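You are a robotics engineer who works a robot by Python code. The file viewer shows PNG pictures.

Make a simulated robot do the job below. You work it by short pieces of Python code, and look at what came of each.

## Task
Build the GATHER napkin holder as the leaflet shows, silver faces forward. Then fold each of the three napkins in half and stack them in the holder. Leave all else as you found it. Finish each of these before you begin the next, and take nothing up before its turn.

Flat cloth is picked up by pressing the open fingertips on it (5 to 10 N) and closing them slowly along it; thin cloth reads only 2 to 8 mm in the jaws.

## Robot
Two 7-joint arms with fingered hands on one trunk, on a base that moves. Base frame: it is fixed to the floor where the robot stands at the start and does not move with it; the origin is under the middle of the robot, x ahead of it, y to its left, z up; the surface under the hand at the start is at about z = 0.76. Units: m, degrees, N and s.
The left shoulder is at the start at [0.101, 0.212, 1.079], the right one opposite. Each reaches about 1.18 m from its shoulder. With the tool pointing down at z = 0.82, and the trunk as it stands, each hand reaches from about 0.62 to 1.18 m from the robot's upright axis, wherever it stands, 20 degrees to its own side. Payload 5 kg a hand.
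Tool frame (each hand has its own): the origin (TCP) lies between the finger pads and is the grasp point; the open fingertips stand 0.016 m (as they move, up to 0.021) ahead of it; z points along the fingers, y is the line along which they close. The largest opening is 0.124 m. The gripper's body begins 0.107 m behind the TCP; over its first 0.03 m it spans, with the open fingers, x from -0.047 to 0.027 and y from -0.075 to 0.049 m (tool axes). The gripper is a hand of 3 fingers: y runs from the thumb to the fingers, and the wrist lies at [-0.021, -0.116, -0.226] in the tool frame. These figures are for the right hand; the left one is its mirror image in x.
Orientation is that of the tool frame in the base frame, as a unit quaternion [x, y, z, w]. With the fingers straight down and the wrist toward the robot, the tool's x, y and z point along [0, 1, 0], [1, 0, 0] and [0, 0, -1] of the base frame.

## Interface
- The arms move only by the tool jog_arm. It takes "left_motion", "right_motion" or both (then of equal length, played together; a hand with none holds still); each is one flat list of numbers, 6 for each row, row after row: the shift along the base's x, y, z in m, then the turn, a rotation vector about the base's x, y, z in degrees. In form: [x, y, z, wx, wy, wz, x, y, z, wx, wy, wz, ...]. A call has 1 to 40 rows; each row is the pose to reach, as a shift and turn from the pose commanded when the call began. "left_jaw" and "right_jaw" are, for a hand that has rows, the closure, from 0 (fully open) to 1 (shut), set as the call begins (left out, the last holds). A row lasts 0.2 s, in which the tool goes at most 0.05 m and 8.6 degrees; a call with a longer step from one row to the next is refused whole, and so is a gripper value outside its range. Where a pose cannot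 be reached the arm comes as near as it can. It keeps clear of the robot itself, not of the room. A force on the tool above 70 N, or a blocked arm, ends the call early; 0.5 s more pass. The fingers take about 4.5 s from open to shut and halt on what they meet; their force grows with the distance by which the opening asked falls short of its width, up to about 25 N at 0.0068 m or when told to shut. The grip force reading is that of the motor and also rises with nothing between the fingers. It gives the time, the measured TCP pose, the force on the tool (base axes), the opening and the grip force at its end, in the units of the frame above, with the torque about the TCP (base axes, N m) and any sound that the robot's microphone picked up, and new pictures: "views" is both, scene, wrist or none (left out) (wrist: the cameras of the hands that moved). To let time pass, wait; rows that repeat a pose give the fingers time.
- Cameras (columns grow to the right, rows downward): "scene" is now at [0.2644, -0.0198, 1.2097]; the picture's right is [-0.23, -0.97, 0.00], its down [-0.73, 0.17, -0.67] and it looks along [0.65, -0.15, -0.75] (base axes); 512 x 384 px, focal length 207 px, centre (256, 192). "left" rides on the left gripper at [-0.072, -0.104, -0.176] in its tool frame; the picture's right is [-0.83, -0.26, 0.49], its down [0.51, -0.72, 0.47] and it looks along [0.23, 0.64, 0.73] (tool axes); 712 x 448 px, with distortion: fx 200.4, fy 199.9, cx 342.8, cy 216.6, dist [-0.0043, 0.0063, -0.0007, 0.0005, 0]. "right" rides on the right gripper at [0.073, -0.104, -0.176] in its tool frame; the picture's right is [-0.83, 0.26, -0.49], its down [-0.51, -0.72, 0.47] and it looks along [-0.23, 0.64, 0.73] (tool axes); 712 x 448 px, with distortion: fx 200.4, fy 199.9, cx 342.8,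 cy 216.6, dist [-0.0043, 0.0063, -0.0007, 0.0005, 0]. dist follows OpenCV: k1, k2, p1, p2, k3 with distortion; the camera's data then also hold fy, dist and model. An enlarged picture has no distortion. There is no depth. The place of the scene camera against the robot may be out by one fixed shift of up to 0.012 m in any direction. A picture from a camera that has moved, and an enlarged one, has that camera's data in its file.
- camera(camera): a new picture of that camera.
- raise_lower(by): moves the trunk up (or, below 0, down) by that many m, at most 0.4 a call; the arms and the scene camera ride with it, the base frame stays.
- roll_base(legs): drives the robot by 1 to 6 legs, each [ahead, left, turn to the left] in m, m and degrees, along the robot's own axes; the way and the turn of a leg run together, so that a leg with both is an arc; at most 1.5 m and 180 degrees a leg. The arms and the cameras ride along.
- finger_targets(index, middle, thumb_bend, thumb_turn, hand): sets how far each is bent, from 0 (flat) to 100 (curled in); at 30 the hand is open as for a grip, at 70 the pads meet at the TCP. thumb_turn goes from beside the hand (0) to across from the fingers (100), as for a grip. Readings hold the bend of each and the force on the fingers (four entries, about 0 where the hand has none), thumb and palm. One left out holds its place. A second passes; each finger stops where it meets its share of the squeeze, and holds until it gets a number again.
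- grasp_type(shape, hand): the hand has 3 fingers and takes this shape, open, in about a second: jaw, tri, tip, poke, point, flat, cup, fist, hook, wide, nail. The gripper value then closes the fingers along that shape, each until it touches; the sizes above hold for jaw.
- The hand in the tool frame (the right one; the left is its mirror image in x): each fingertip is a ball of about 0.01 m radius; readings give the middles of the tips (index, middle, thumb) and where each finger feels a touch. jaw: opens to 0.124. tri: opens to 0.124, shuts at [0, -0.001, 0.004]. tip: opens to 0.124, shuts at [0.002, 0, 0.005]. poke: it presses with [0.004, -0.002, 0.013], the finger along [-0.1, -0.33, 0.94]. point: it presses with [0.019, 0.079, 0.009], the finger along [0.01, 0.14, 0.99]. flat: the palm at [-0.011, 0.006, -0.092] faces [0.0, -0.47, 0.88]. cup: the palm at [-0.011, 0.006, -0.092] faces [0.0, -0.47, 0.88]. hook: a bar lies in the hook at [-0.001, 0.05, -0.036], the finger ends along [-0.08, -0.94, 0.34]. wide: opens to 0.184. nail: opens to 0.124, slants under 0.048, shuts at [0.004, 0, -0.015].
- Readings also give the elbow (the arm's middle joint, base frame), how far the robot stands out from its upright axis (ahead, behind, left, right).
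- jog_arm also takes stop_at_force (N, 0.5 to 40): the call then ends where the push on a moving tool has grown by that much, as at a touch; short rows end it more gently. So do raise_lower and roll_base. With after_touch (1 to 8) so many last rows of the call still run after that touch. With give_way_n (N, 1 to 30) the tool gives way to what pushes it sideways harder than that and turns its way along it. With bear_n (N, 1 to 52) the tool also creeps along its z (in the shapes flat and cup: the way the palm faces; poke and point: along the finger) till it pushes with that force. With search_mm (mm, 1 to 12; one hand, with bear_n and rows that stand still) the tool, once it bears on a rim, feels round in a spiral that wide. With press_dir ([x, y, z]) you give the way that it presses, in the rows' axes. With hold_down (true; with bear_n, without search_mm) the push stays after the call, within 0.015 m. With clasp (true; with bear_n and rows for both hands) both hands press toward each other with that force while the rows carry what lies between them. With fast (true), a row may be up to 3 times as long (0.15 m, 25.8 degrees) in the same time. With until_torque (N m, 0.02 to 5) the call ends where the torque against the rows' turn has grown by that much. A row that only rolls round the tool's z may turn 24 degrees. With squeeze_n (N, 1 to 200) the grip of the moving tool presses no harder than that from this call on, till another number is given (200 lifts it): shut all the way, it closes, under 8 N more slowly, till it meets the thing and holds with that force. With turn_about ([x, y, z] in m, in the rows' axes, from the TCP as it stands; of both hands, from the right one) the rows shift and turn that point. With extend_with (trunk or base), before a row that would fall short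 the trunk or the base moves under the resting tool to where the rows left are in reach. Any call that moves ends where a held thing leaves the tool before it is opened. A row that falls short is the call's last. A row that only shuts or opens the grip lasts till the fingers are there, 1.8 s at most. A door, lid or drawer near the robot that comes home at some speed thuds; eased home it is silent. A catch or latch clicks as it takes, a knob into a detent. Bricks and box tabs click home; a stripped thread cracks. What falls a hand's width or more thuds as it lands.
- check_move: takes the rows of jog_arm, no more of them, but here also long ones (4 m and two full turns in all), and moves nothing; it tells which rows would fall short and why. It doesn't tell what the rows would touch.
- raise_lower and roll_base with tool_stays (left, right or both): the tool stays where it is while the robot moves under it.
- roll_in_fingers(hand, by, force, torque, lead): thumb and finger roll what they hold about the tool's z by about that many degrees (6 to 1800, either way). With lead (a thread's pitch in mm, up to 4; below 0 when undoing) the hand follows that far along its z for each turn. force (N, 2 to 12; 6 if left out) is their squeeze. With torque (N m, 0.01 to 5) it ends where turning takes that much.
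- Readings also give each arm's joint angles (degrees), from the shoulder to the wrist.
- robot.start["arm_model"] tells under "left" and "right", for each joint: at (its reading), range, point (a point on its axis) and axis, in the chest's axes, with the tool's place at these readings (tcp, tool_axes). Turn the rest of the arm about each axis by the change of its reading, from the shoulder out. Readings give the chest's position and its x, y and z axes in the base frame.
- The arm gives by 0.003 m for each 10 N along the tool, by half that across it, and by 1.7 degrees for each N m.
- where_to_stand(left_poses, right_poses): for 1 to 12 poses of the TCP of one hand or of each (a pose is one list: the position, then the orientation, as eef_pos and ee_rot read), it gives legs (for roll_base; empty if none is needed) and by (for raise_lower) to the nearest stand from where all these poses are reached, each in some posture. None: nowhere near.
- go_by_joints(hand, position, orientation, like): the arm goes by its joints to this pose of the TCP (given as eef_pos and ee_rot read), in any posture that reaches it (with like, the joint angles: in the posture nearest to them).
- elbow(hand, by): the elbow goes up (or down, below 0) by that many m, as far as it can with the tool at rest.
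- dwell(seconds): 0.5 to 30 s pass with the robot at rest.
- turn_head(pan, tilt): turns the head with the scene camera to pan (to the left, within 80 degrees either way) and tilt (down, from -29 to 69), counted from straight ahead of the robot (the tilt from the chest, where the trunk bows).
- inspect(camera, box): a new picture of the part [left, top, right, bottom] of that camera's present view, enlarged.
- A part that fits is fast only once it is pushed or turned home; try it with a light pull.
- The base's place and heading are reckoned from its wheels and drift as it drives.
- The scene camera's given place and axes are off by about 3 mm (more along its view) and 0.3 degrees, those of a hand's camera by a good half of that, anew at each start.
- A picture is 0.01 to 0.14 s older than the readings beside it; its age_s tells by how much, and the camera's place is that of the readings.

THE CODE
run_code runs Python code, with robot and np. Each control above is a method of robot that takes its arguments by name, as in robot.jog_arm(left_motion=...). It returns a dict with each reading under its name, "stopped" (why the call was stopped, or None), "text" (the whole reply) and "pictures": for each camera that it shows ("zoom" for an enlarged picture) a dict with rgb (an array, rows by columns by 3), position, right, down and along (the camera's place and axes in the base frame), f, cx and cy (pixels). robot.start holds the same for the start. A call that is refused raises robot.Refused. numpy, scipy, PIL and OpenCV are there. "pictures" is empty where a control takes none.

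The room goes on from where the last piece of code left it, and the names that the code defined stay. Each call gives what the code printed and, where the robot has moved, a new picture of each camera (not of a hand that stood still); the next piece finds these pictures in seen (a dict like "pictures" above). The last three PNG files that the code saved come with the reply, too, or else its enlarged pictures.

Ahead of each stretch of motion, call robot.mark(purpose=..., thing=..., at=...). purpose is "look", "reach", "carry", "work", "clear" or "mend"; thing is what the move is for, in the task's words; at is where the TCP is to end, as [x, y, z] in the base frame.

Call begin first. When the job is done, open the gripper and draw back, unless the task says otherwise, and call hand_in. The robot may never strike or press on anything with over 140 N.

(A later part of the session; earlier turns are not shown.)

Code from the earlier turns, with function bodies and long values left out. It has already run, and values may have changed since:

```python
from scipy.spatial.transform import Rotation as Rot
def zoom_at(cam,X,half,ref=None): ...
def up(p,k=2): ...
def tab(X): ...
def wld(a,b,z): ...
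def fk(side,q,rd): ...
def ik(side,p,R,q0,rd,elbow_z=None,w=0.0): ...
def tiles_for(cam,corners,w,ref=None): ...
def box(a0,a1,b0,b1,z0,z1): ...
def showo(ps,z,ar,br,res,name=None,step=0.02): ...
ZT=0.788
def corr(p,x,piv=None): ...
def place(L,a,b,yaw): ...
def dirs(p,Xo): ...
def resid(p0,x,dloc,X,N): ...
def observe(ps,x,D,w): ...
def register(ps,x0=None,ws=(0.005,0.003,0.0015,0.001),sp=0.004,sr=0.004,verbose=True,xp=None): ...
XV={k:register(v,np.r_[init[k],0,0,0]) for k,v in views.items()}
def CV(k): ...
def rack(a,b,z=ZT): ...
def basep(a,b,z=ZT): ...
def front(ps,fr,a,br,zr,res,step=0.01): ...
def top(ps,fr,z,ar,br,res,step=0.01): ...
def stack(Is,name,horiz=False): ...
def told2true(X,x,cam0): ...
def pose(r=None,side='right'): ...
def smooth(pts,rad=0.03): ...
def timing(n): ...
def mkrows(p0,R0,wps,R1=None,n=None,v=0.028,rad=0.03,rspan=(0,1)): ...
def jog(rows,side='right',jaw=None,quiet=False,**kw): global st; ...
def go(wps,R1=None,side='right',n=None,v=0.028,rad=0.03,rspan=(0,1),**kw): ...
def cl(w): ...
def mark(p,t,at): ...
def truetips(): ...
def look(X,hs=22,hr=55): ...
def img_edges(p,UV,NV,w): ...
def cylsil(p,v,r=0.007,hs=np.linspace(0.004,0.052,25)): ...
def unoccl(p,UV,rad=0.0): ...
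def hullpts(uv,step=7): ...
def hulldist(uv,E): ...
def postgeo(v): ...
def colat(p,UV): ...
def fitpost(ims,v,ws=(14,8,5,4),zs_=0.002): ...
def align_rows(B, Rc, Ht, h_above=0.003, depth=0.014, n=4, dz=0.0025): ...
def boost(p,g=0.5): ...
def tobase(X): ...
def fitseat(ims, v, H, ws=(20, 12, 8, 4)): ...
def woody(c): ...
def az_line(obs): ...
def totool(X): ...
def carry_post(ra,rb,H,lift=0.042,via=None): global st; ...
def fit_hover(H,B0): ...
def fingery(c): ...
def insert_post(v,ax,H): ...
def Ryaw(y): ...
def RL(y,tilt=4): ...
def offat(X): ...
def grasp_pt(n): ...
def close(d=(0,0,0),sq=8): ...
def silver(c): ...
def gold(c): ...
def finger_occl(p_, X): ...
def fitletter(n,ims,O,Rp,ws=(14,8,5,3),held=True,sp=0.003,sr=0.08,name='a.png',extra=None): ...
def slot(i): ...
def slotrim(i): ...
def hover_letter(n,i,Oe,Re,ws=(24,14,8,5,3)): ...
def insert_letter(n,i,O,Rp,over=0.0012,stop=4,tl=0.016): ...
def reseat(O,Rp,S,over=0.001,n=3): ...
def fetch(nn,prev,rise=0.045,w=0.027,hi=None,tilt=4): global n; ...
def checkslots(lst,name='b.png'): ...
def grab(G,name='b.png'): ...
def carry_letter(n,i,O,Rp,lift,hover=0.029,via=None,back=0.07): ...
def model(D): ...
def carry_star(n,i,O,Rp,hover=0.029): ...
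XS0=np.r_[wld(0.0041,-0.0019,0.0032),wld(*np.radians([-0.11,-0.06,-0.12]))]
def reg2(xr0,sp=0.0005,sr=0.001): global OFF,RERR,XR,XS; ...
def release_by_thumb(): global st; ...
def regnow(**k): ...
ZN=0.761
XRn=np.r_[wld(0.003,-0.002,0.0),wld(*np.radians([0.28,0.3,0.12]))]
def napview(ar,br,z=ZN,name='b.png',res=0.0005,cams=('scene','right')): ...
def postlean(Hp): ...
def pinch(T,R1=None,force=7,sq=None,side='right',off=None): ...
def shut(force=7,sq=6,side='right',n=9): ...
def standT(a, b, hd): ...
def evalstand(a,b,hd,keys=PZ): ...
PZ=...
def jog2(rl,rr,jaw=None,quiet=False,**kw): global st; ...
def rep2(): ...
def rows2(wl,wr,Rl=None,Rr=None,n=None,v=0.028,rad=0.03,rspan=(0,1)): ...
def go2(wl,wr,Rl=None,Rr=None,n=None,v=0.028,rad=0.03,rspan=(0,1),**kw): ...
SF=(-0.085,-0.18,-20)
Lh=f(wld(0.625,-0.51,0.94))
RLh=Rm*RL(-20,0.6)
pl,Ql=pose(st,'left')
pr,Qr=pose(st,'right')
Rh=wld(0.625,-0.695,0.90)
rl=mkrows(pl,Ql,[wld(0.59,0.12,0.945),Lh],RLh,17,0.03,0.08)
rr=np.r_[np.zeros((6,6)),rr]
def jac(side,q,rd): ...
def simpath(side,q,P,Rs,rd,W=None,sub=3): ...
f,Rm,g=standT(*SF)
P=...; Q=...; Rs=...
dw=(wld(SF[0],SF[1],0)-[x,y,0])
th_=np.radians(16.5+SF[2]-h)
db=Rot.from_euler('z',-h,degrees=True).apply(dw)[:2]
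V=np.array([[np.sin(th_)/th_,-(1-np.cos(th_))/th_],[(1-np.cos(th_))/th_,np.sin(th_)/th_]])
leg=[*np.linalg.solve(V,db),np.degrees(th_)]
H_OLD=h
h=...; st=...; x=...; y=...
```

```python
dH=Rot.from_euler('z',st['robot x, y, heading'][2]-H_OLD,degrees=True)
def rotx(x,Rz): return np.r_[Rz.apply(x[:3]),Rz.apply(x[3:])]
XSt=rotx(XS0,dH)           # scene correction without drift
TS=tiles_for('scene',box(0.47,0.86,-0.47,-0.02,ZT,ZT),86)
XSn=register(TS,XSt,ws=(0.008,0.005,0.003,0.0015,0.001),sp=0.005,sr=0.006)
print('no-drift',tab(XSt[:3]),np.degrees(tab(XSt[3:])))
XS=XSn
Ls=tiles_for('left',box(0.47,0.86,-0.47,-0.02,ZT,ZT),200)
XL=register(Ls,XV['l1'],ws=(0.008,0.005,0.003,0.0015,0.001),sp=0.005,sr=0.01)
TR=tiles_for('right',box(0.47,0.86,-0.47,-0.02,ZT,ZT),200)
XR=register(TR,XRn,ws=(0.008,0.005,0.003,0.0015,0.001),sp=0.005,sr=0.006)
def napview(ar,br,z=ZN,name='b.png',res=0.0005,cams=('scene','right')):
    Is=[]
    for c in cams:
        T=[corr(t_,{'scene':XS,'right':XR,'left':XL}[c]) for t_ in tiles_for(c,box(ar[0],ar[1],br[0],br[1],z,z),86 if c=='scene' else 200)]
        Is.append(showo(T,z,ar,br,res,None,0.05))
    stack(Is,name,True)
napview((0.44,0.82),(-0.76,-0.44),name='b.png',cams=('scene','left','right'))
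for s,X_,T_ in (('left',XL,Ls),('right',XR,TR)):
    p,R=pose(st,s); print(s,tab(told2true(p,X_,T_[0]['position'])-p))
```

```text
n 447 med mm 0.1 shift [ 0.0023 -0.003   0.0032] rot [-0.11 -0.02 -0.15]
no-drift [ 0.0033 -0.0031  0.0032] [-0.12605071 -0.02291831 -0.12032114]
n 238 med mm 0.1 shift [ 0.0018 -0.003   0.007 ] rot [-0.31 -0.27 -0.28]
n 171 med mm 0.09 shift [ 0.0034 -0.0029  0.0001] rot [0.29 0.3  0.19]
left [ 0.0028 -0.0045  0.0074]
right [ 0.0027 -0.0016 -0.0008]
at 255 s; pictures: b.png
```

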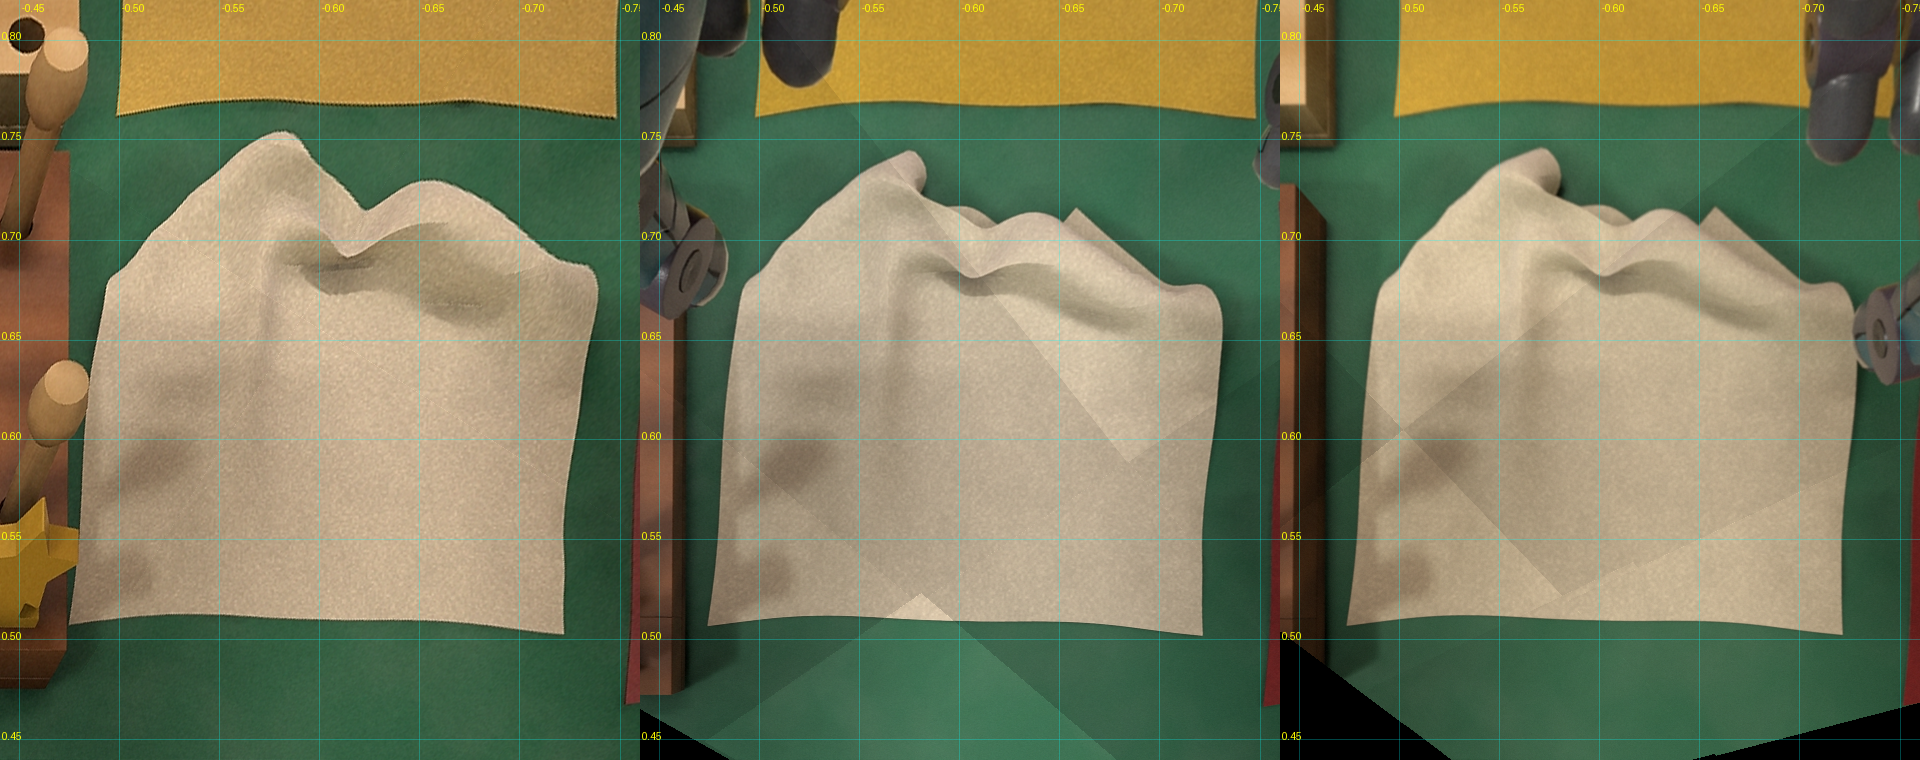

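```python
OFFS={'left':wld(0.0028,-0.0045,0.007),'right':wld(0.0027,-0.0016,-0.001)}
TILT={'left':0.0,'right':0.6}
def tgt(s,a,b,z): return wld(a,b,z)-OFFS[s]
ZC=0.779  # true TCP height at fingertip contact
tl,tr=tgt('left',0.633,-0.515,ZC+0.004),tgt('right',0.628,-0.697,ZC+0.004)
rl_,rr_=rows2([tl+[0,0,0.05],tl],[tr+[0,0,0.04],tr],RL(-15,TILT['left']),RL(5,TILT['right']),v=0.018)
print(len(rl_),robot.check_move(left_motion=list(map(float,rl_.ravel())),right_motion=list(map(float,rr_.ravel())))['text'])
mark('reach','cream napkin',tr)
jog2(rl_,rr_)
print(st['left_fingertips'],st['right_fingertips'])
B0={s:(np.array(st[s+'_force']),np.array(st[s+'_ft_torque'])) for s in ('left','right')}
```

```text
10 every row is in reach
left fingertips at the last pose, as now bent (base frame): [[0.778, -0.317, 0.772], [0.778, -0.294, 0.771], [0.718, -0.311, 0.774]]
right fingertips at the last pose, as now bent (base frame): [[0.82, -0.47, 0.78], [0.831, -0.493, 0.78], [0.768, -0.5, 0.781]]
t 257.1 stop None base [-0.0296, -0.1989, -2.8] chest [-0.005  -0.208   1.0903]
  l [ 0.6303 -0.5093  0.7767] yaw -14.9 fingersdown 0.00 roll -0.2 F [0.2 0.8 0.8] Tx 0.05 w 0.0413 g 0.1 el [ 0.55 -0.02  0.98] [113, 23, -84, 103, 42, -89, 82]
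  r [ 0.6253 -0.6941  0.7859] yaw 5.1 fingersdown -0.54 roll -0.2 F [-0.2  0.3  1.7] Tx -0.05 w 0.0413 g 0.1 el [ 0.09 -0.85  0.95] [100, 53, -62, 99, 64, -62, 18]
[[-0.0082, 0.029, 0.0048], [0.0151, 0.029, 0.0053], [0.0004, -0.0309, 0.0035]] [[0.0087, 0.0293, 0.0059], [-0.0166, 0.0296, 0.0043], [0.0006, -0.0314, 0.0028]]
at 257 s; pictures: scene, right, left
```

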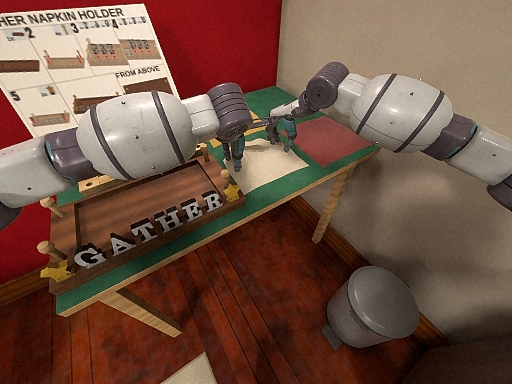

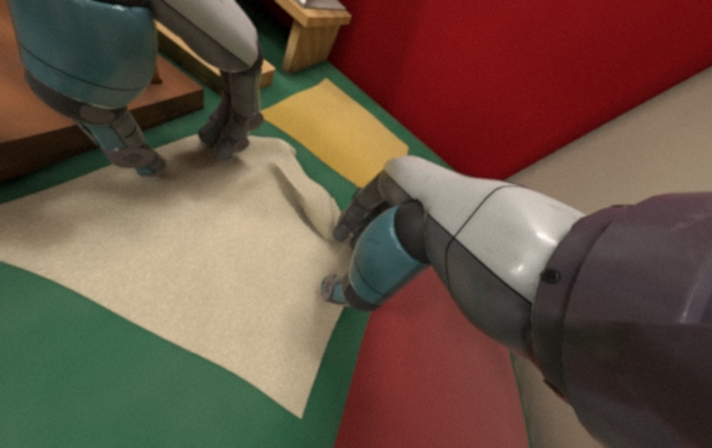

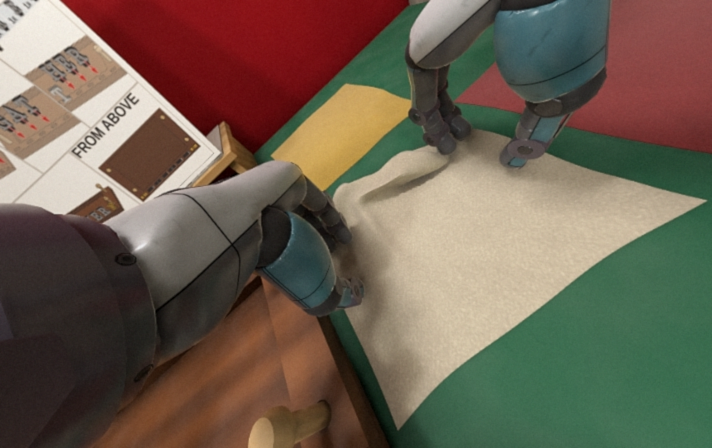

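```python
def bal():
    out={}
    for s in ('left','right'):
        M=Rot.from_quat(st[s+'_ee_rot']).as_matrix(); F=np.array(st[s+'_force'])[2]; T=np.array(st[s+'_ft_torque'])
        # centre of pressure in tool axes
        cy=-(T@M[:,0])/max(F,0.5); cx=(T@M[:,1])/max(F,0.5)
        out[s]=(F,cx,cy); print('  ',s,'Fz',round(F,1),'cop x,y mm',round(cx*1000),round(cy*1000),st[s+'_fingertips'],st[s+'_finger forces'])
    return out
mark('work','cream napkin',tr-[0,0,0.004])
Z4=np.zeros((4,6))
jog2(Z4,Z4,bear_n=9,press_dir=[0,0,-1]); bal()
```

```text
t 258.4 stop None base [-0.0296, -0.1989, -2.8] chest [-0.0056 -0.2077  1.0904]
  l [ 0.6297 -0.5091  0.7721] yaw -14.9 fingersdown 0.00 roll -0.3 F [-0.3  1.   9.7] Tx 0.19 w 0.042 g 3.6 el [ 0.55 -0.02  0.97] [113, 23, -84, 102, 41, -88, 82]
  r [ 0.6247 -0.694   0.779 ] yaw 5.1 fingersdown -0.54 roll -0.2 F [ 0.3 -0.4  2.4] Tx 0.03 w 0.041 g 0.1 el [ 0.09 -0.85  0.95] [99, 53, -62, 99, 64, -62, 18]
   left Fz 9.7 cop x,y mm -10 -20 [[-0.0076, 0.0305, 0.0045], [0.0152, 0.0303, 0.0049], [0.0004, -0.0309, 0.0035]] [0.0, 0.0, 0.0, 0.0, 0.0, 0.0]
   right Fz 2.4 cop x,y mm 14 -12 [[0.0082, 0.0294, 0.0052], [-0.0162, 0.0289, 0.0051], [0.0006, -0.0314, 0.0028]] [0.0, 0.1, 0.0, 0.1, 1.4, 0.0]
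at 258 s; pictures: scene, right, left
```

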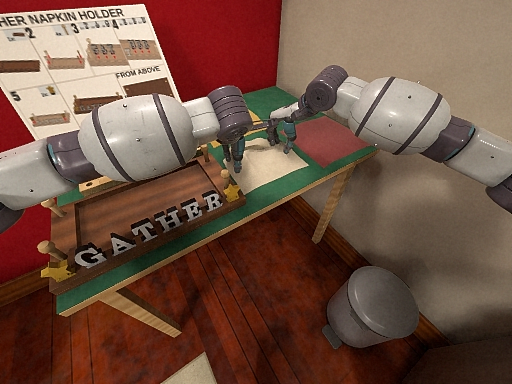

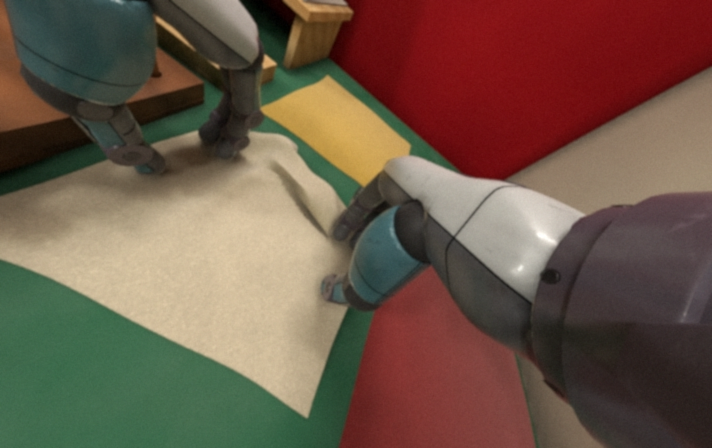

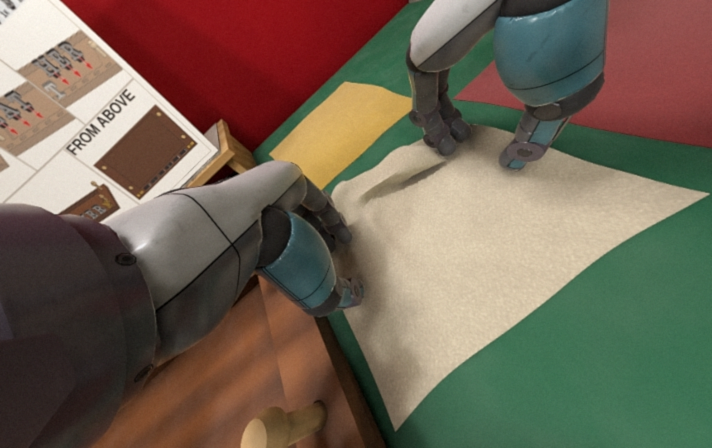

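```python
def tiltrows(s,deg,n,nr=None):
    M=Rot.from_quat(st[s+'_ee_rot']).as_matrix(); u=np.minimum(np.arange(1,n+1)/(nr or n),1)
    return np.c_[np.zeros((n,3)),np.outer(u*deg,M[:,0])]
jog2(tiltrows('left',0.4,4,1),tiltrows('right',0.3,4,1),bear_n=9,press_dir=[0,0,-1]); bal()
```

```text
t 259.6 stop stopped in row 4 (left hand): the held thing left the tool; the commanded pose is now the measured one base [-0.0295, -0.1989, -2.8] chest [-0.005  -0.208   1.0902]
  l [ 0.6299 -0.51    0.7723] yaw -14.9 fingersdown 0.25 roll -0.4 F [-0.5  0.4  3.1] Tx 0.0 w 0.0387 g 0.0 el [ 0.55 -0.02  0.98] [113, 23, -83, 102, 42, -89, 82]
  r [ 0.6257 -0.6944  0.7793] yaw 5.1 fingersdown -0.64 roll -0.1 F [-0.3  0.4  2.3] Tx -0.02 w 0.04 g 0.0 el [ 0.09 -0.85  0.95] [99, 53, -62, 99, 64, -62, 18]
    stopped in row 4 (left hand) the held thing left the tool; the commanded pose is now the measured one
   left Fz 3.1 cop x,y mm -23 -1 [[-0.0085, 0.0308, 0.0055], [0.0152, 0.0303, 0.0049], [-0.0004, -0.0322, 0.0041]] [0.0, 0.0, 0.0, 0.1, 0.1, 0.0]
   right Fz 2.3 cop x,y mm 20 8 [[0.0078, 0.029, 0.0044], [-0.0161, 0.0293, 0.005], [0.0006, -0.0314, 0.0028]] [0.0, 0.0, 0.0, 0.1, 0.9, 0.0]
at 260 s; pictures: scene
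```

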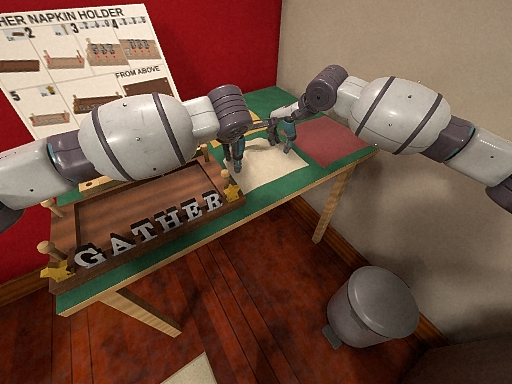

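```python
print(st['text'])
pl_,_=pose(st,'left'); pr_,_=pose(st,'right')
a=zoom_at('left',pr_,70); b=zoom_at('right',pl_,70)
stack([a['rgb'],b['rgb']],'a.png',True)
```

```text
clock: 259.6
left_eef_pos: [0.7488, -0.3101, 0.7723]
left_ee_rot: [0.697, 0.717, -0.004, 0.001]
left_force: [-0.6, 0.2, 3.1]
left_mean force: [0.86, 0.74, 6.23]
left_ft_torque: [-0.07, 0.0, -0.03]
left_width: 0.0387
left_gripper_force: 0.0
left_shape: jaw
left_bend: [56.0, 57.0, 57.0, 100.0]
left_finger forces: [0.0, 0.0, 0.0, 0.1, 0.1, 0.0]
left_fingertips: [[-0.0085, 0.0308, 0.0055], [0.0152, 0.0303, 0.0049], [-0.0004, -0.0322, 0.0041]]
left_joint angles: [112.9, 22.9, -83.3, 102.3, 41.6, -88.6, 82.1]
left_elbow: [0.5319, 0.14, 0.9751]
right_eef_pos: [0.7972, -0.4881, 0.7793]
right_ee_rot: [0.562, 0.827, 0.004, 0.004]
right_force: [-0.4, 0.3, 2.3]
right_mean force: [-0.78, -0.25, 7.04]
right_ft_torque: [0.05, 0.0, 0.04]
right_width: 0.04
right_gripper_force: 0.0
right_shape: jaw
right_bend: [57.0, 58.0, 57.0, 100.0]
right_finger forces: [0.0, 0.0, 0.0, 0.1, 0.9, 0.0]
right_fingertips: [[0.0078, 0.029, 0.0044], [-0.0161, 0.0293, 0.005], [0.0006, -0.0314, 0.0028]]
right_touch: [-, -, [0.0056, -0.0364, 0.0165]]
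right_joint angles: [99.3, 53.0, -61.6, 98.6, 64.0, -62.1, 17.8]
right_elbow: [0.327, -0.7909, 0.95]
left joints allow a turn about the tool's z of: [230.0, -100.0]
right joints allow a turn about the tool's z of: [160.0, -180.0]
trunk travel left (down, up): [-0.267, 0.297]
robot x, y, heading: [-0.0295, -0.1989, -2.8]
stands out: [0.92, 0.3, 0.44, 0.67]
chest position: [0.0543, -0.2008, 1.0902]
chest axes: [[0.8024, -0.0415, -0.5954], [0.0516, 0.9987, -0.0001], [0.5946, -0.0306, 0.8035]]
head pan, tilt: [-13.2, 48.2]
stopped in row 4 (left hand): the held thing left the tool; the commanded pose is now the measured one
at 260 s; pictures: a.png
```

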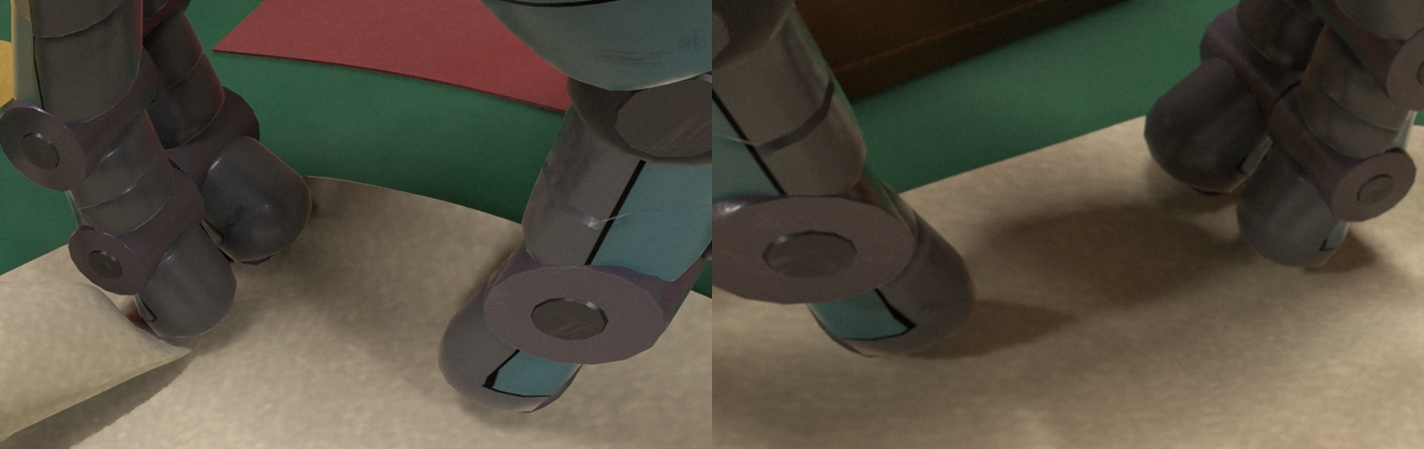

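```python
jog2(Z4,Z4,bear_n=9,press_dir=[0,0,-1]); o=bal()
print(st.get('left_mean force'),st.get('right_mean force'))
if st['stopped'] is None and all(v[0]>5.5 and abs(v[2])<0.017 for v in o.values()):
    jog2(tiltrows('left',1.5,9),tiltrows('right',1.5,9),jaw=1.0,squeeze_n=200,bear_n=9,press_dir=[0,0,-1]); bal()
    pl_,_=pose(st,'left'); pr_,_=pose(st,'right')
    a=zoom_at('left',pr_,70); b=zoom_at('right',pl_,70)
    stack([a['rgb'],b['rgb']],'a.png',True)
```

```text
t 260.8 stop None base [-0.0296, -0.1989, -2.8] chest [-0.0063 -0.2074  1.0904]
  l [ 0.63   -0.5103  0.7719] yaw -15.0 fingersdown 0.09 roll -0.4 F [ 0.5 -0.   9.1] Tx -0.04 w 0.0423 g 0.1 el [ 0.55 -0.02  0.97] [113, 23, -83, 102, 41, -88, 82]
  r [ 0.6253 -0.6944  0.779 ] yaw 5.1 fingersdown -0.38 roll -0.2 F [-0.6  0.3  8.2] Tx 0.13 w 0.041 g 0.0 el [ 0.09 -0.85  0.95] [99, 53, -62, 98, 64, -62, 18]
   left Fz 9.1 cop x,y mm 3 4 [[-0.0083, 0.0304, 0.0049], [0.0155, 0.0301, 0.0059], [0.0002, -0.0323, 0.003]] [0.0, 0.1, 0.1, 0.0, 0.1, 0.1]
   right Fz 8.2 cop x,y mm 6 -16 [[0.0078, 0.029, 0.0044], [-0.0161, 0.0293, 0.005], [0.0006, -0.0314, 0.0028]] [0.0, 0.0, 0.1, 0.0, 5.6, 0.0]
[0.5, 0.58, 6.72] [-0.36, -0.38, 6.61]
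t 263.4 stop stopped in row 9 (right hand): the held thing left the tool; the commanded pose is now the measured one base [-0.0296, -0.1988, -2.8] chest [-0.0052 -0.2078  1.0902]
  l [ 0.6317 -0.5106  0.7728] yaw -15.0 fingersdown 0.49 roll -0.3 F [0.8 2.1 3.7] Tx -0.03 w 0.0382 g 0.1 el [ 0.55 -0.02  0.98] [113, 23, -83, 102, 42, -88, 82]
  r [ 0.6266 -0.6953  0.7772] yaw 5.0 fingersdown 0.70 roll -0.2 F [-0.1 -0.1  0.8] Tx -0.01 w 0.007 g 24.8 el [ 0.09 -0.85  0.95] [100, 52, -62, 98, 64, -63, 18]
    stopped in row 9 (right hand) the held thing left the tool; the commanded pose is now the measured one
   left Fz 3.7 cop x,y mm 0 8 [[-0.0085, 0.0291, 0.0047], [0.0165, 0.0285, 0.0045], [-0.0001, -0.0295, 0.0039]] [0.1, 0.1, 0.1, 0.0, 0.1, 0.0]
   right Fz 0.8 cop x,y mm -16 7 [[0.0077, 0.0129, 0.0022], [-0.0147, -0.0024, 0.0], [0.0021, 0.0004, -0.0022]] [0.1, 0.0, 0.1, 0.1, 0.1, 0.0]
at 264 s; pictures: scene, right, a.png
```

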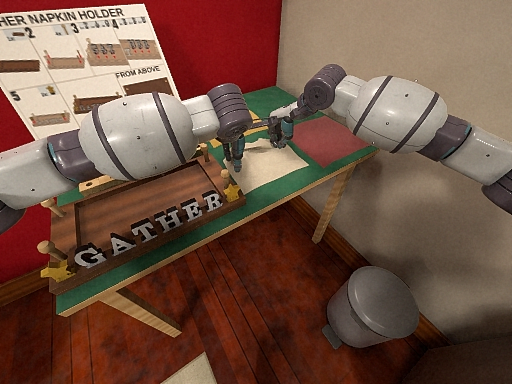

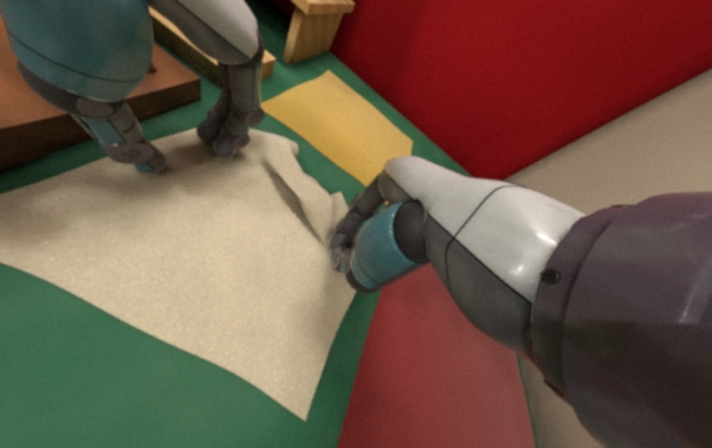

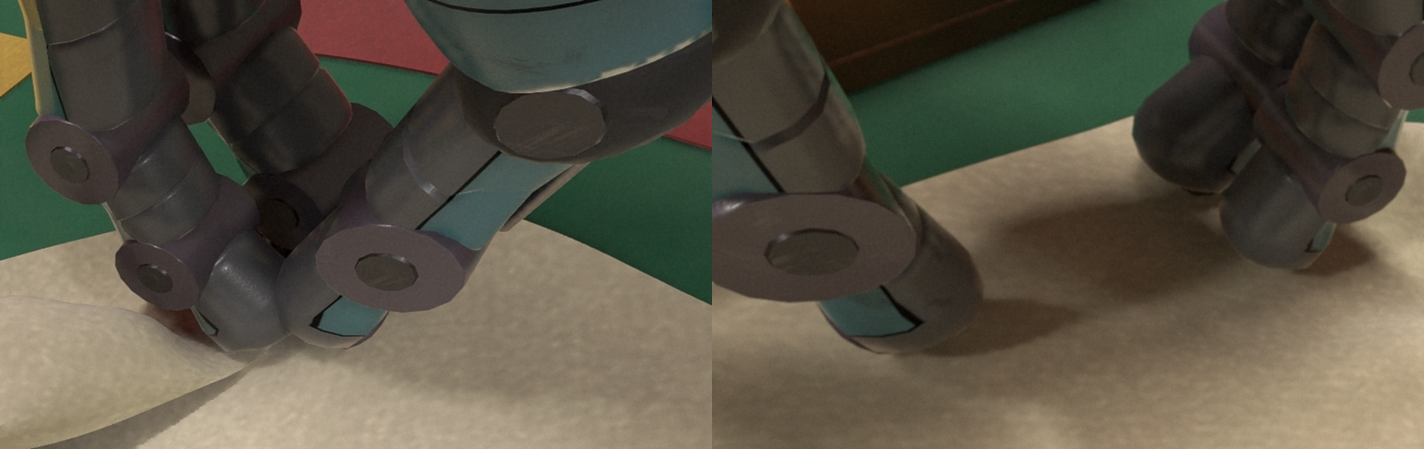

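```python
print(st['text'])
pl_,_=pose(st,'left'); pr_,_=pose(st,'right')
a=zoom_at('right',pr_-[0,0,0.01],60); b=zoom_at('scene',pr_-[0,0,0.01],25)
stack([a['rgb'],up(b,1.2)['rgb']],'a.png',True)
napview((0.44,0.82),(-0.76,-0.44),name='b.png',cams=('scene','left','right'))
```

```text
clock: 263.4
left_eef_pos: [0.7507, -0.3102, 0.7728]
left_ee_rot: [0.698, 0.716, -0.005, -0.001]
left_force: [0.2, 2.3, 3.7]
left_ft_torque: [0.0, -0.03, -0.01]
left_width: 0.0382
left_gripper_force: 0.1
left_shape: jaw
left_bend: [57.0, 58.0, 58.0, 100.0]
left_finger forces: [0.1, 0.1, 0.1, 0.0, 0.1, 0.0]
left_fingertips: [[-0.0085, 0.0291, 0.0047], [0.0165, 0.0285, 0.0045], [-0.0001, -0.0295, 0.0039]]
left_joint angles: [112.8, 22.8, -83.0, 101.8, 41.9, -88.5, 81.5]
left_elbow: [0.5319, 0.1389, 0.975]
right_eef_pos: [0.7983, -0.4887, 0.7772]
right_ee_rot: [0.563, 0.827, -0.006, -0.002]
right_force: [-0.1, -0.1, 0.8]
right_ft_torque: [-0.01, -0.01, 0.0]
right_width: 0.007
right_gripper_force: 24.8
right_shape: jaw
right_bend: [70.0, 73.0, 72.0, 100.0]
right_finger forces: [0.1, 0.0, 0.1, 0.1, 0.1, 0.0]
right_fingertips: [[0.0077, 0.0129, 0.0022], [-0.0147, -0.0024, 0.0], [0.0021, 0.0004, -0.0022]]
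right_joint angles: [99.7, 52.4, -61.8, 97.7, 64.4, -63.4, 17.5]
right_elbow: [0.3311, -0.7869, 0.95]
left joints allow a turn about the tool's z of: [230.0, -100.0]
right joints allow a turn about the tool's z of: [160.0, -180.0]
trunk travel left (down, up): [-0.267, 0.297]
robot x, y, heading: [-0.0296, -0.1988, -2.8]
stands out: [0.9, 0.3, 0.44, 0.66]
chest position: [0.054, -0.2007, 1.0902]
chest axes: [[0.8025, -0.0415, -0.5952], [0.0515, 0.9987, -0.0002], [0.5945, -0.0305, 0.8035]]
head pan, tilt: [-13.2, 48.2]
stopped in row 9 (right hand): the held thing left the tool; the commanded pose is now the measured one
at 264 s; pictures: a.png, b.png
```

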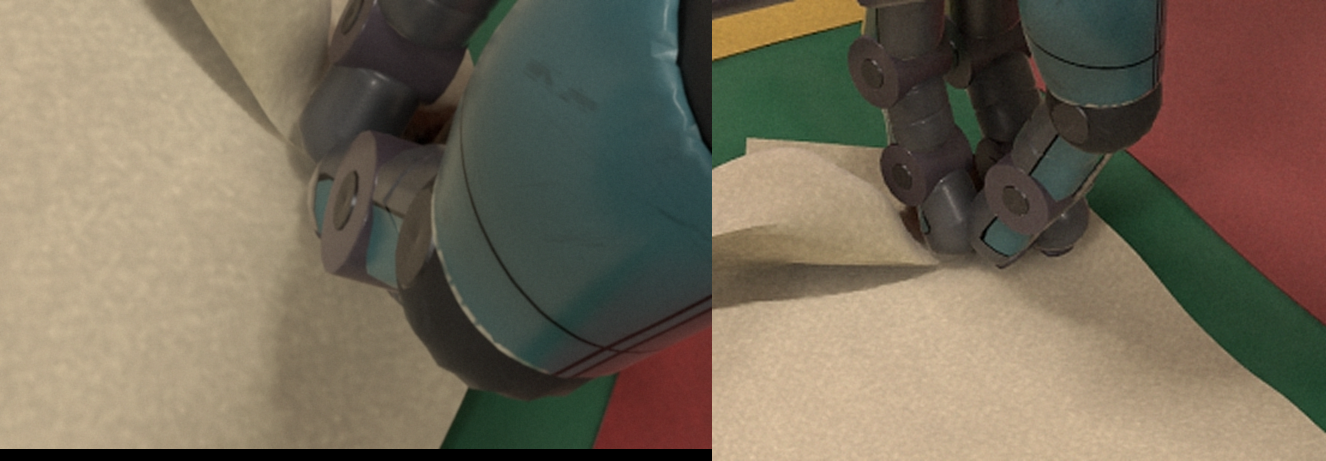

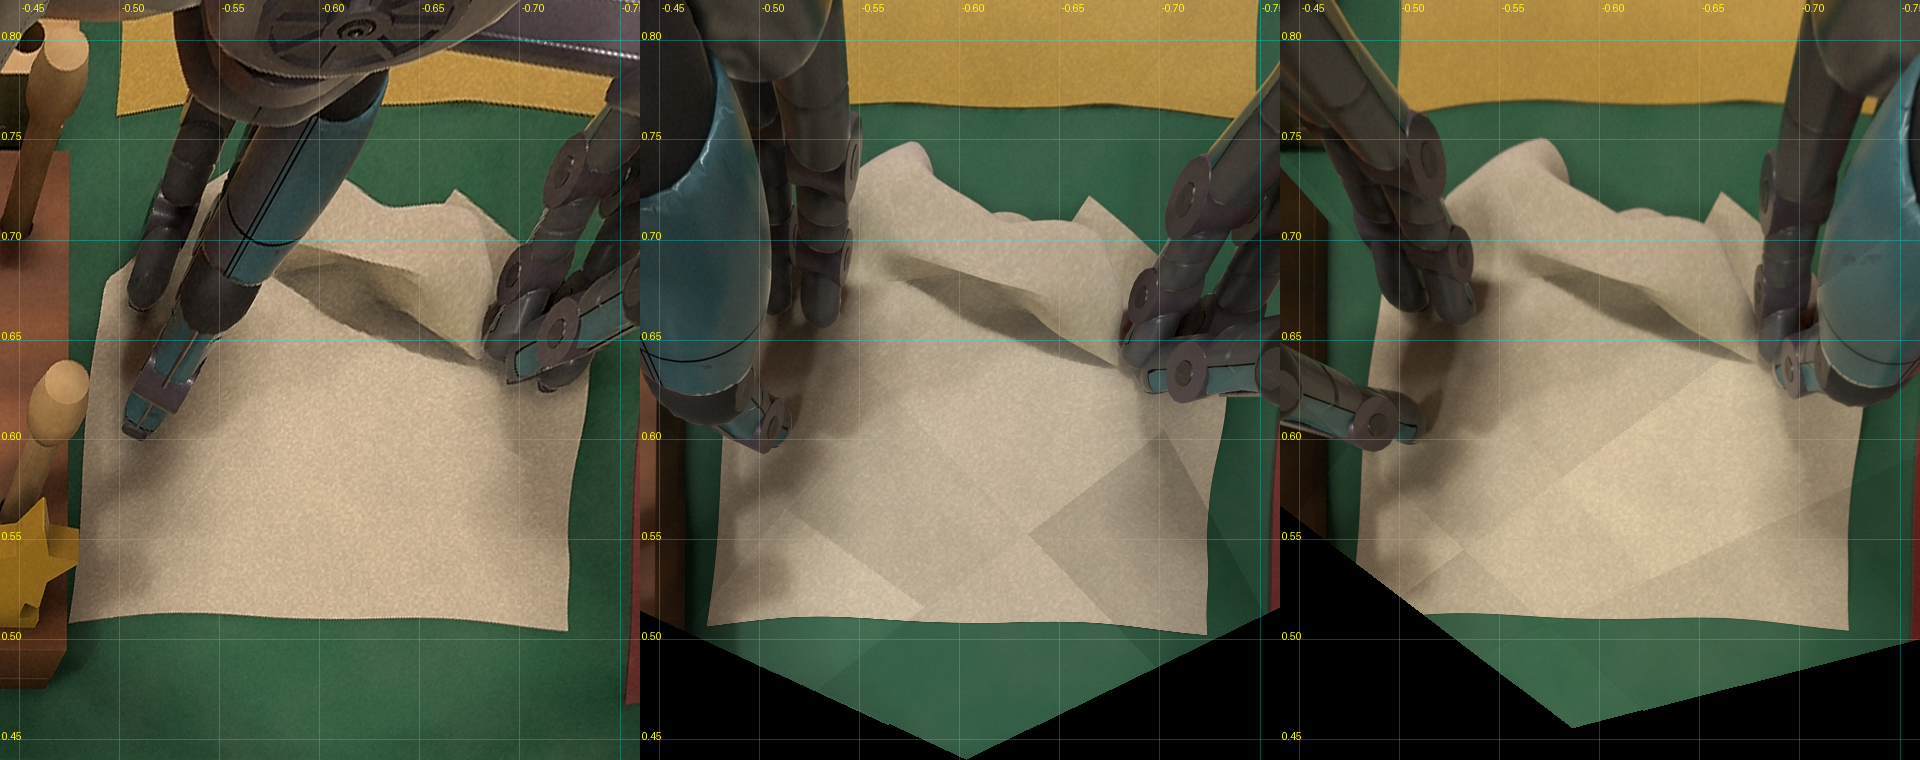

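```python
pr_,_=pose(st,'right')
mark('mend','cream napkin',pr_+[0,0,0.016])
go([pr_+[0,0,0.016]],RL(5,0.4),side='right',n=3,quiet=True); rep2(); print(st['right_fingertips'])
a=zoom_at('left',pr_,70); b=zoom_at('scene',pr_-[0,0,0.005],25)
stack([a['rgb'],up(b,1.2)['rgb']],'a.png',True)
```

```text
t 265.6 stop stopped in row 3 (right hand): the held thing left the tool; the commanded pose is now the measured one base [-0.0296, -0.1989, -2.8] chest [-0.0051 -0.2082  1.0903]
  l [ 0.6308 -0.5114  0.773 ] yaw -15.2 fingersdown 0.73 roll -0.4 F [-0.4  0.   1.5] Tx 0.05 w 0.039 g 0.1 el [ 0.55 -0.02  0.98] [113, 23, -83, 102, 42, -88, 81]
  r [ 0.6266 -0.6956  0.7925] yaw 5.0 fingersdown 0.03 roll -0.2 F [-0.2 -0.1  0.1] Tx -0.03 w 0.0018 g 25.5 el [ 0.09 -0.85  0.95] [100, 53, -61, 98, 65, -64, 18]
    stopped in row 3 (right hand) the held thing left the tool; the commanded pose is now the measured one
[[0.0082, 0.0125, 0.0027], [-0.0156, -0.0042, 0.0013], [0.0014, 0.0003, -0.0006]]
at 266 s; pictures: scene, right, a.png
```

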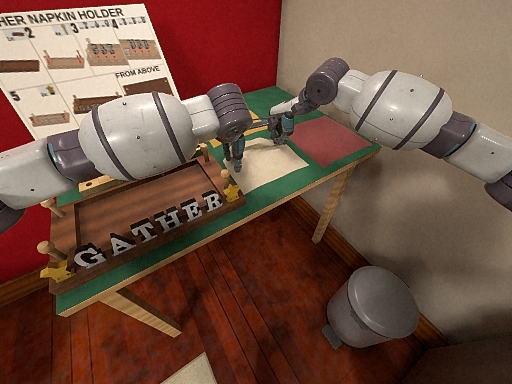

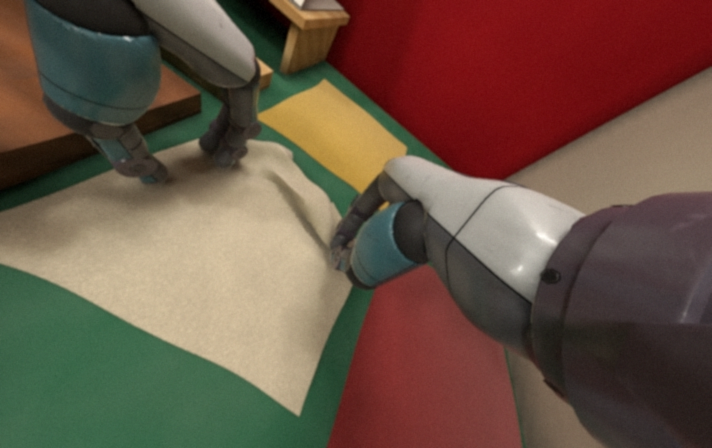

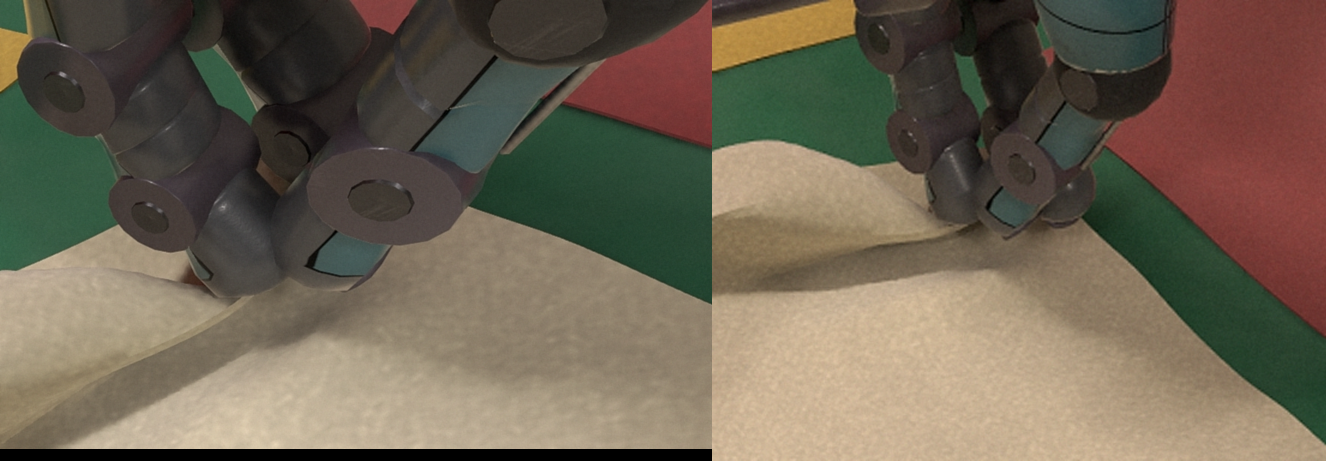

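```python
pl_,_=pose(st,'left')
mark('work','cream napkin',pl_)
jog(tiltrows('left',-0.5,4,1),'left',bear_n=8,press_dir=[0,0,-1],quiet=True); rep2(); o=bal()
if st['stopped'] is None and o['left'][0]>5 and abs(o['left'][2])<0.017:
    jog(tiltrows('left',1.5,9),'left',jaw=1.0,squeeze_n=200,bear_n=8,press_dir=[0,0,-1],quiet=True); rep2(); bal()
a=zoom_at('right',pl_,70); b=zoom_at('scene',pl_-[0,0,0.005],25)
stack([a['rgb'],up(b,1.2)['rgb']],'a.png',True)
napview((0.44,0.82),(-0.76,-0.44),name='b.png',cams=('scene','left','right'))
```

```text
t 266.7 stop None base [-0.0296, -0.1988, -2.8] chest [-0.0054 -0.2079  1.0904]
  l [ 0.6314 -0.5112  0.772 ] yaw -15.0 fingersdown 0.25 roll -0.6 F [0.3 0.4 7.6] Tx 0.2 w 0.041 g 0.0 el [ 0.55 -0.02  0.97] [113, 23, -83, 102, 42, -88, 82]
  r [ 0.6264 -0.6952  0.7929] yaw 5.0 fingersdown 0.03 roll -0.2 F [-0.2 -0.   0.2] Tx -0.01 w 0.0018 g 25.2 el [ 0.09 -0.85  0.95] [100, 53, -61, 98, 65, -64, 18]
   left Fz 7.6 cop x,y mm -7 -27 [[-0.0085, 0.0291, 0.0047], [0.0153, 0.03, 0.0036], [0.0004, -0.0315, 0.0043]] [0.0, 0.0, 0.1, 0.0, 0.0, 0.0]
   right Fz 0.2 cop x,y mm -7 19 [[0.0082, 0.0125, 0.0027], [-0.0156, -0.0042, 0.0013], [0.0014, 0.0003, -0.0006]] [0.1, 0.0, 0.1, 0.1, 0.0, 0.1]
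at 267 s; pictures: scene, a.png, b.png
```

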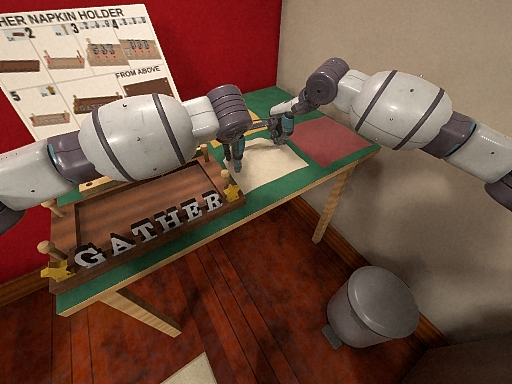

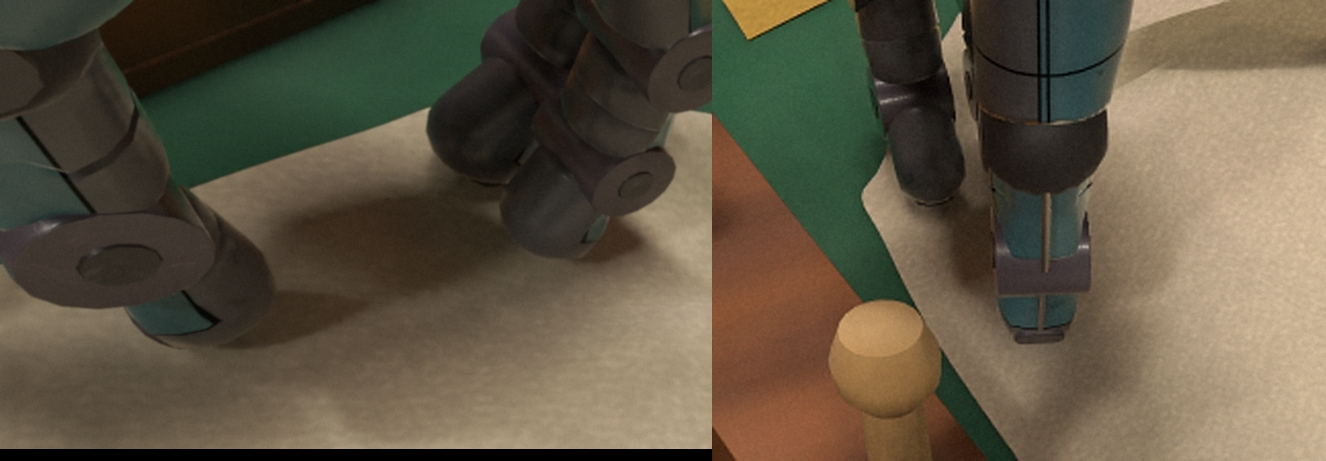

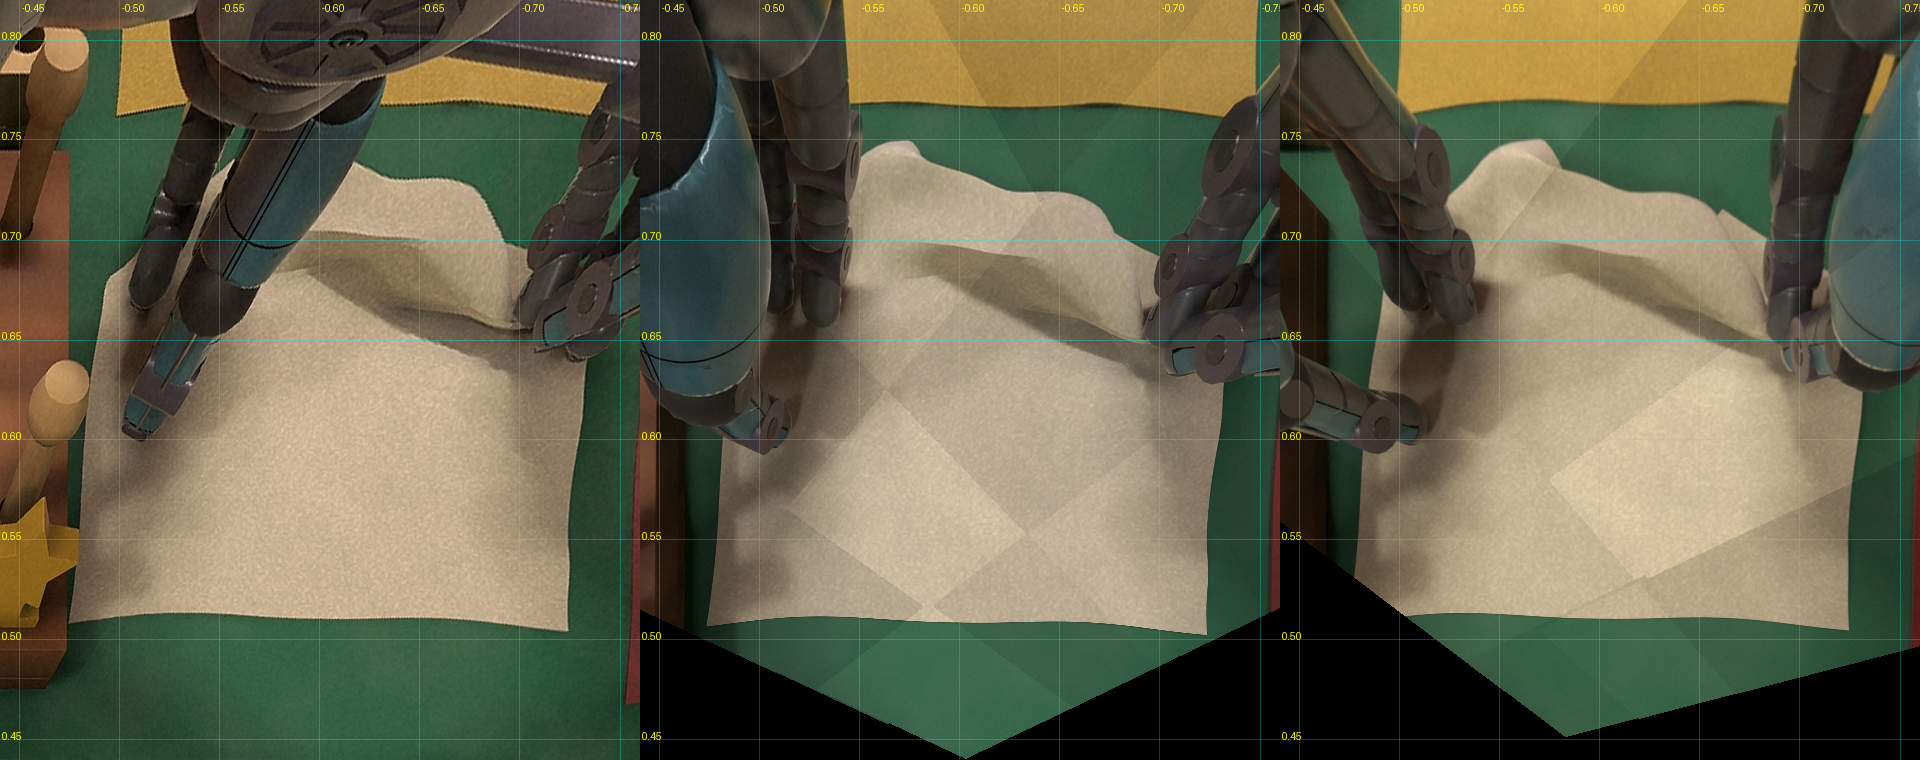

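```python
jog(tiltrows('left',0.7,3,1),'left',bear_n=8,press_dir=[0,0,-1],quiet=True); rep2(); o=bal()
if st['stopped'] is None and o['left'][0]>5 and abs(o['left'][2]+0.005)<0.019:
    jog(tiltrows('left',1.0,10),'left',jaw=1.0,squeeze_n=200,bear_n=8,press_dir=[0,0,-1],quiet=True); rep2(); bal()
a=zoom_at('right',pl_,70); b=zoom_at('scene',pl_-[0,0,0.005],25)
stack([a['rgb'],up(b,1.2)['rgb']],'a.png',True)
napview((0.44,0.82),(-0.76,-0.44),name='b.png',cams=('scene','left','right'))
```

```text
t 267.8 stop None base [-0.0296, -0.1989, -2.8] chest [-0.0055 -0.208   1.0904]
  l [ 0.6318 -0.5117  0.772 ] yaw -15.0 fingersdown 0.41 roll -0.4 F [-0.1  0.2  8.4] Tx -0.11 w 0.04 g 0.1 el [ 0.55 -0.02  0.97] [113, 23, -83, 102, 42, -88, 81]
  r [ 0.6264 -0.6952  0.7929] yaw 5.0 fingersdown 0.03 roll -0.2 F [-0.3 -0.   0.1] Tx -0.04 w 0.0018 g 24.9 el [ 0.09 -0.85  0.95] [100, 53, -61, 98, 65, -64, 18]
   left Fz 8.4 cop x,y mm -5 13 [[-0.0085, 0.0291, 0.0047], [0.0161, 0.03, 0.0054], [0.0004, -0.0315, 0.0043]] [0.4, 0.1, 0.0, 0.1, 0.1, 0.0]
   right Fz 0.1 cop x,y mm -29 74 [[0.0082, 0.0125, 0.0027], [-0.0156, -0.0042, 0.0013], [0.0014, 0.0003, -0.0006]] [0.0, 0.0, 0.0, 0.0, 0.0, 0.0]
t 270.0 stop None base [-0.0296, -0.1989, -2.8] chest [-0.0055 -0.2079  1.0904]
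  l [ 0.6318 -0.5115  0.7724] yaw -15.2 fingersdown 1.22 roll -0.2 F [0.3 0.4 8.6] Tx -0.19 w 0.0408 g 0.0 el [ 0.55 -0.02  0.97] [113, 23, -83, 101, 43, -89, 81]
  r [ 0.6263 -0.6952  0.793 ] yaw 5.0 fingersdown 0.03 roll -0.2 F [-0.2  0.1  0.2] Tx -0.01 w 0.0018 g 25.5 el [ 0.09 -0.85  0.95] [100, 53, -61, 98, 65, -64, 18]
   left Fz 8.6 cop x,y mm 3 22 [[-0.0083, 0.0296, 0.0044], [0.0145, 0.0297, 0.0049], [0.0004, -0.0315, 0.0043]] [0.0, 0.0, 0.1, 0.1, 0.0, 0.0]
   right Fz 0.2 cop x,y mm -33 30 [[0.0082, 0.0125, 0.0027], [-0.0156, -0.0042, 0.0013], [0.0014, 0.0003, -0.0006]] [0.1, 0.0, 0.1, 0.0, 0.1, 0.0]
at 272 s; pictures: scene, a.png, b.png
```

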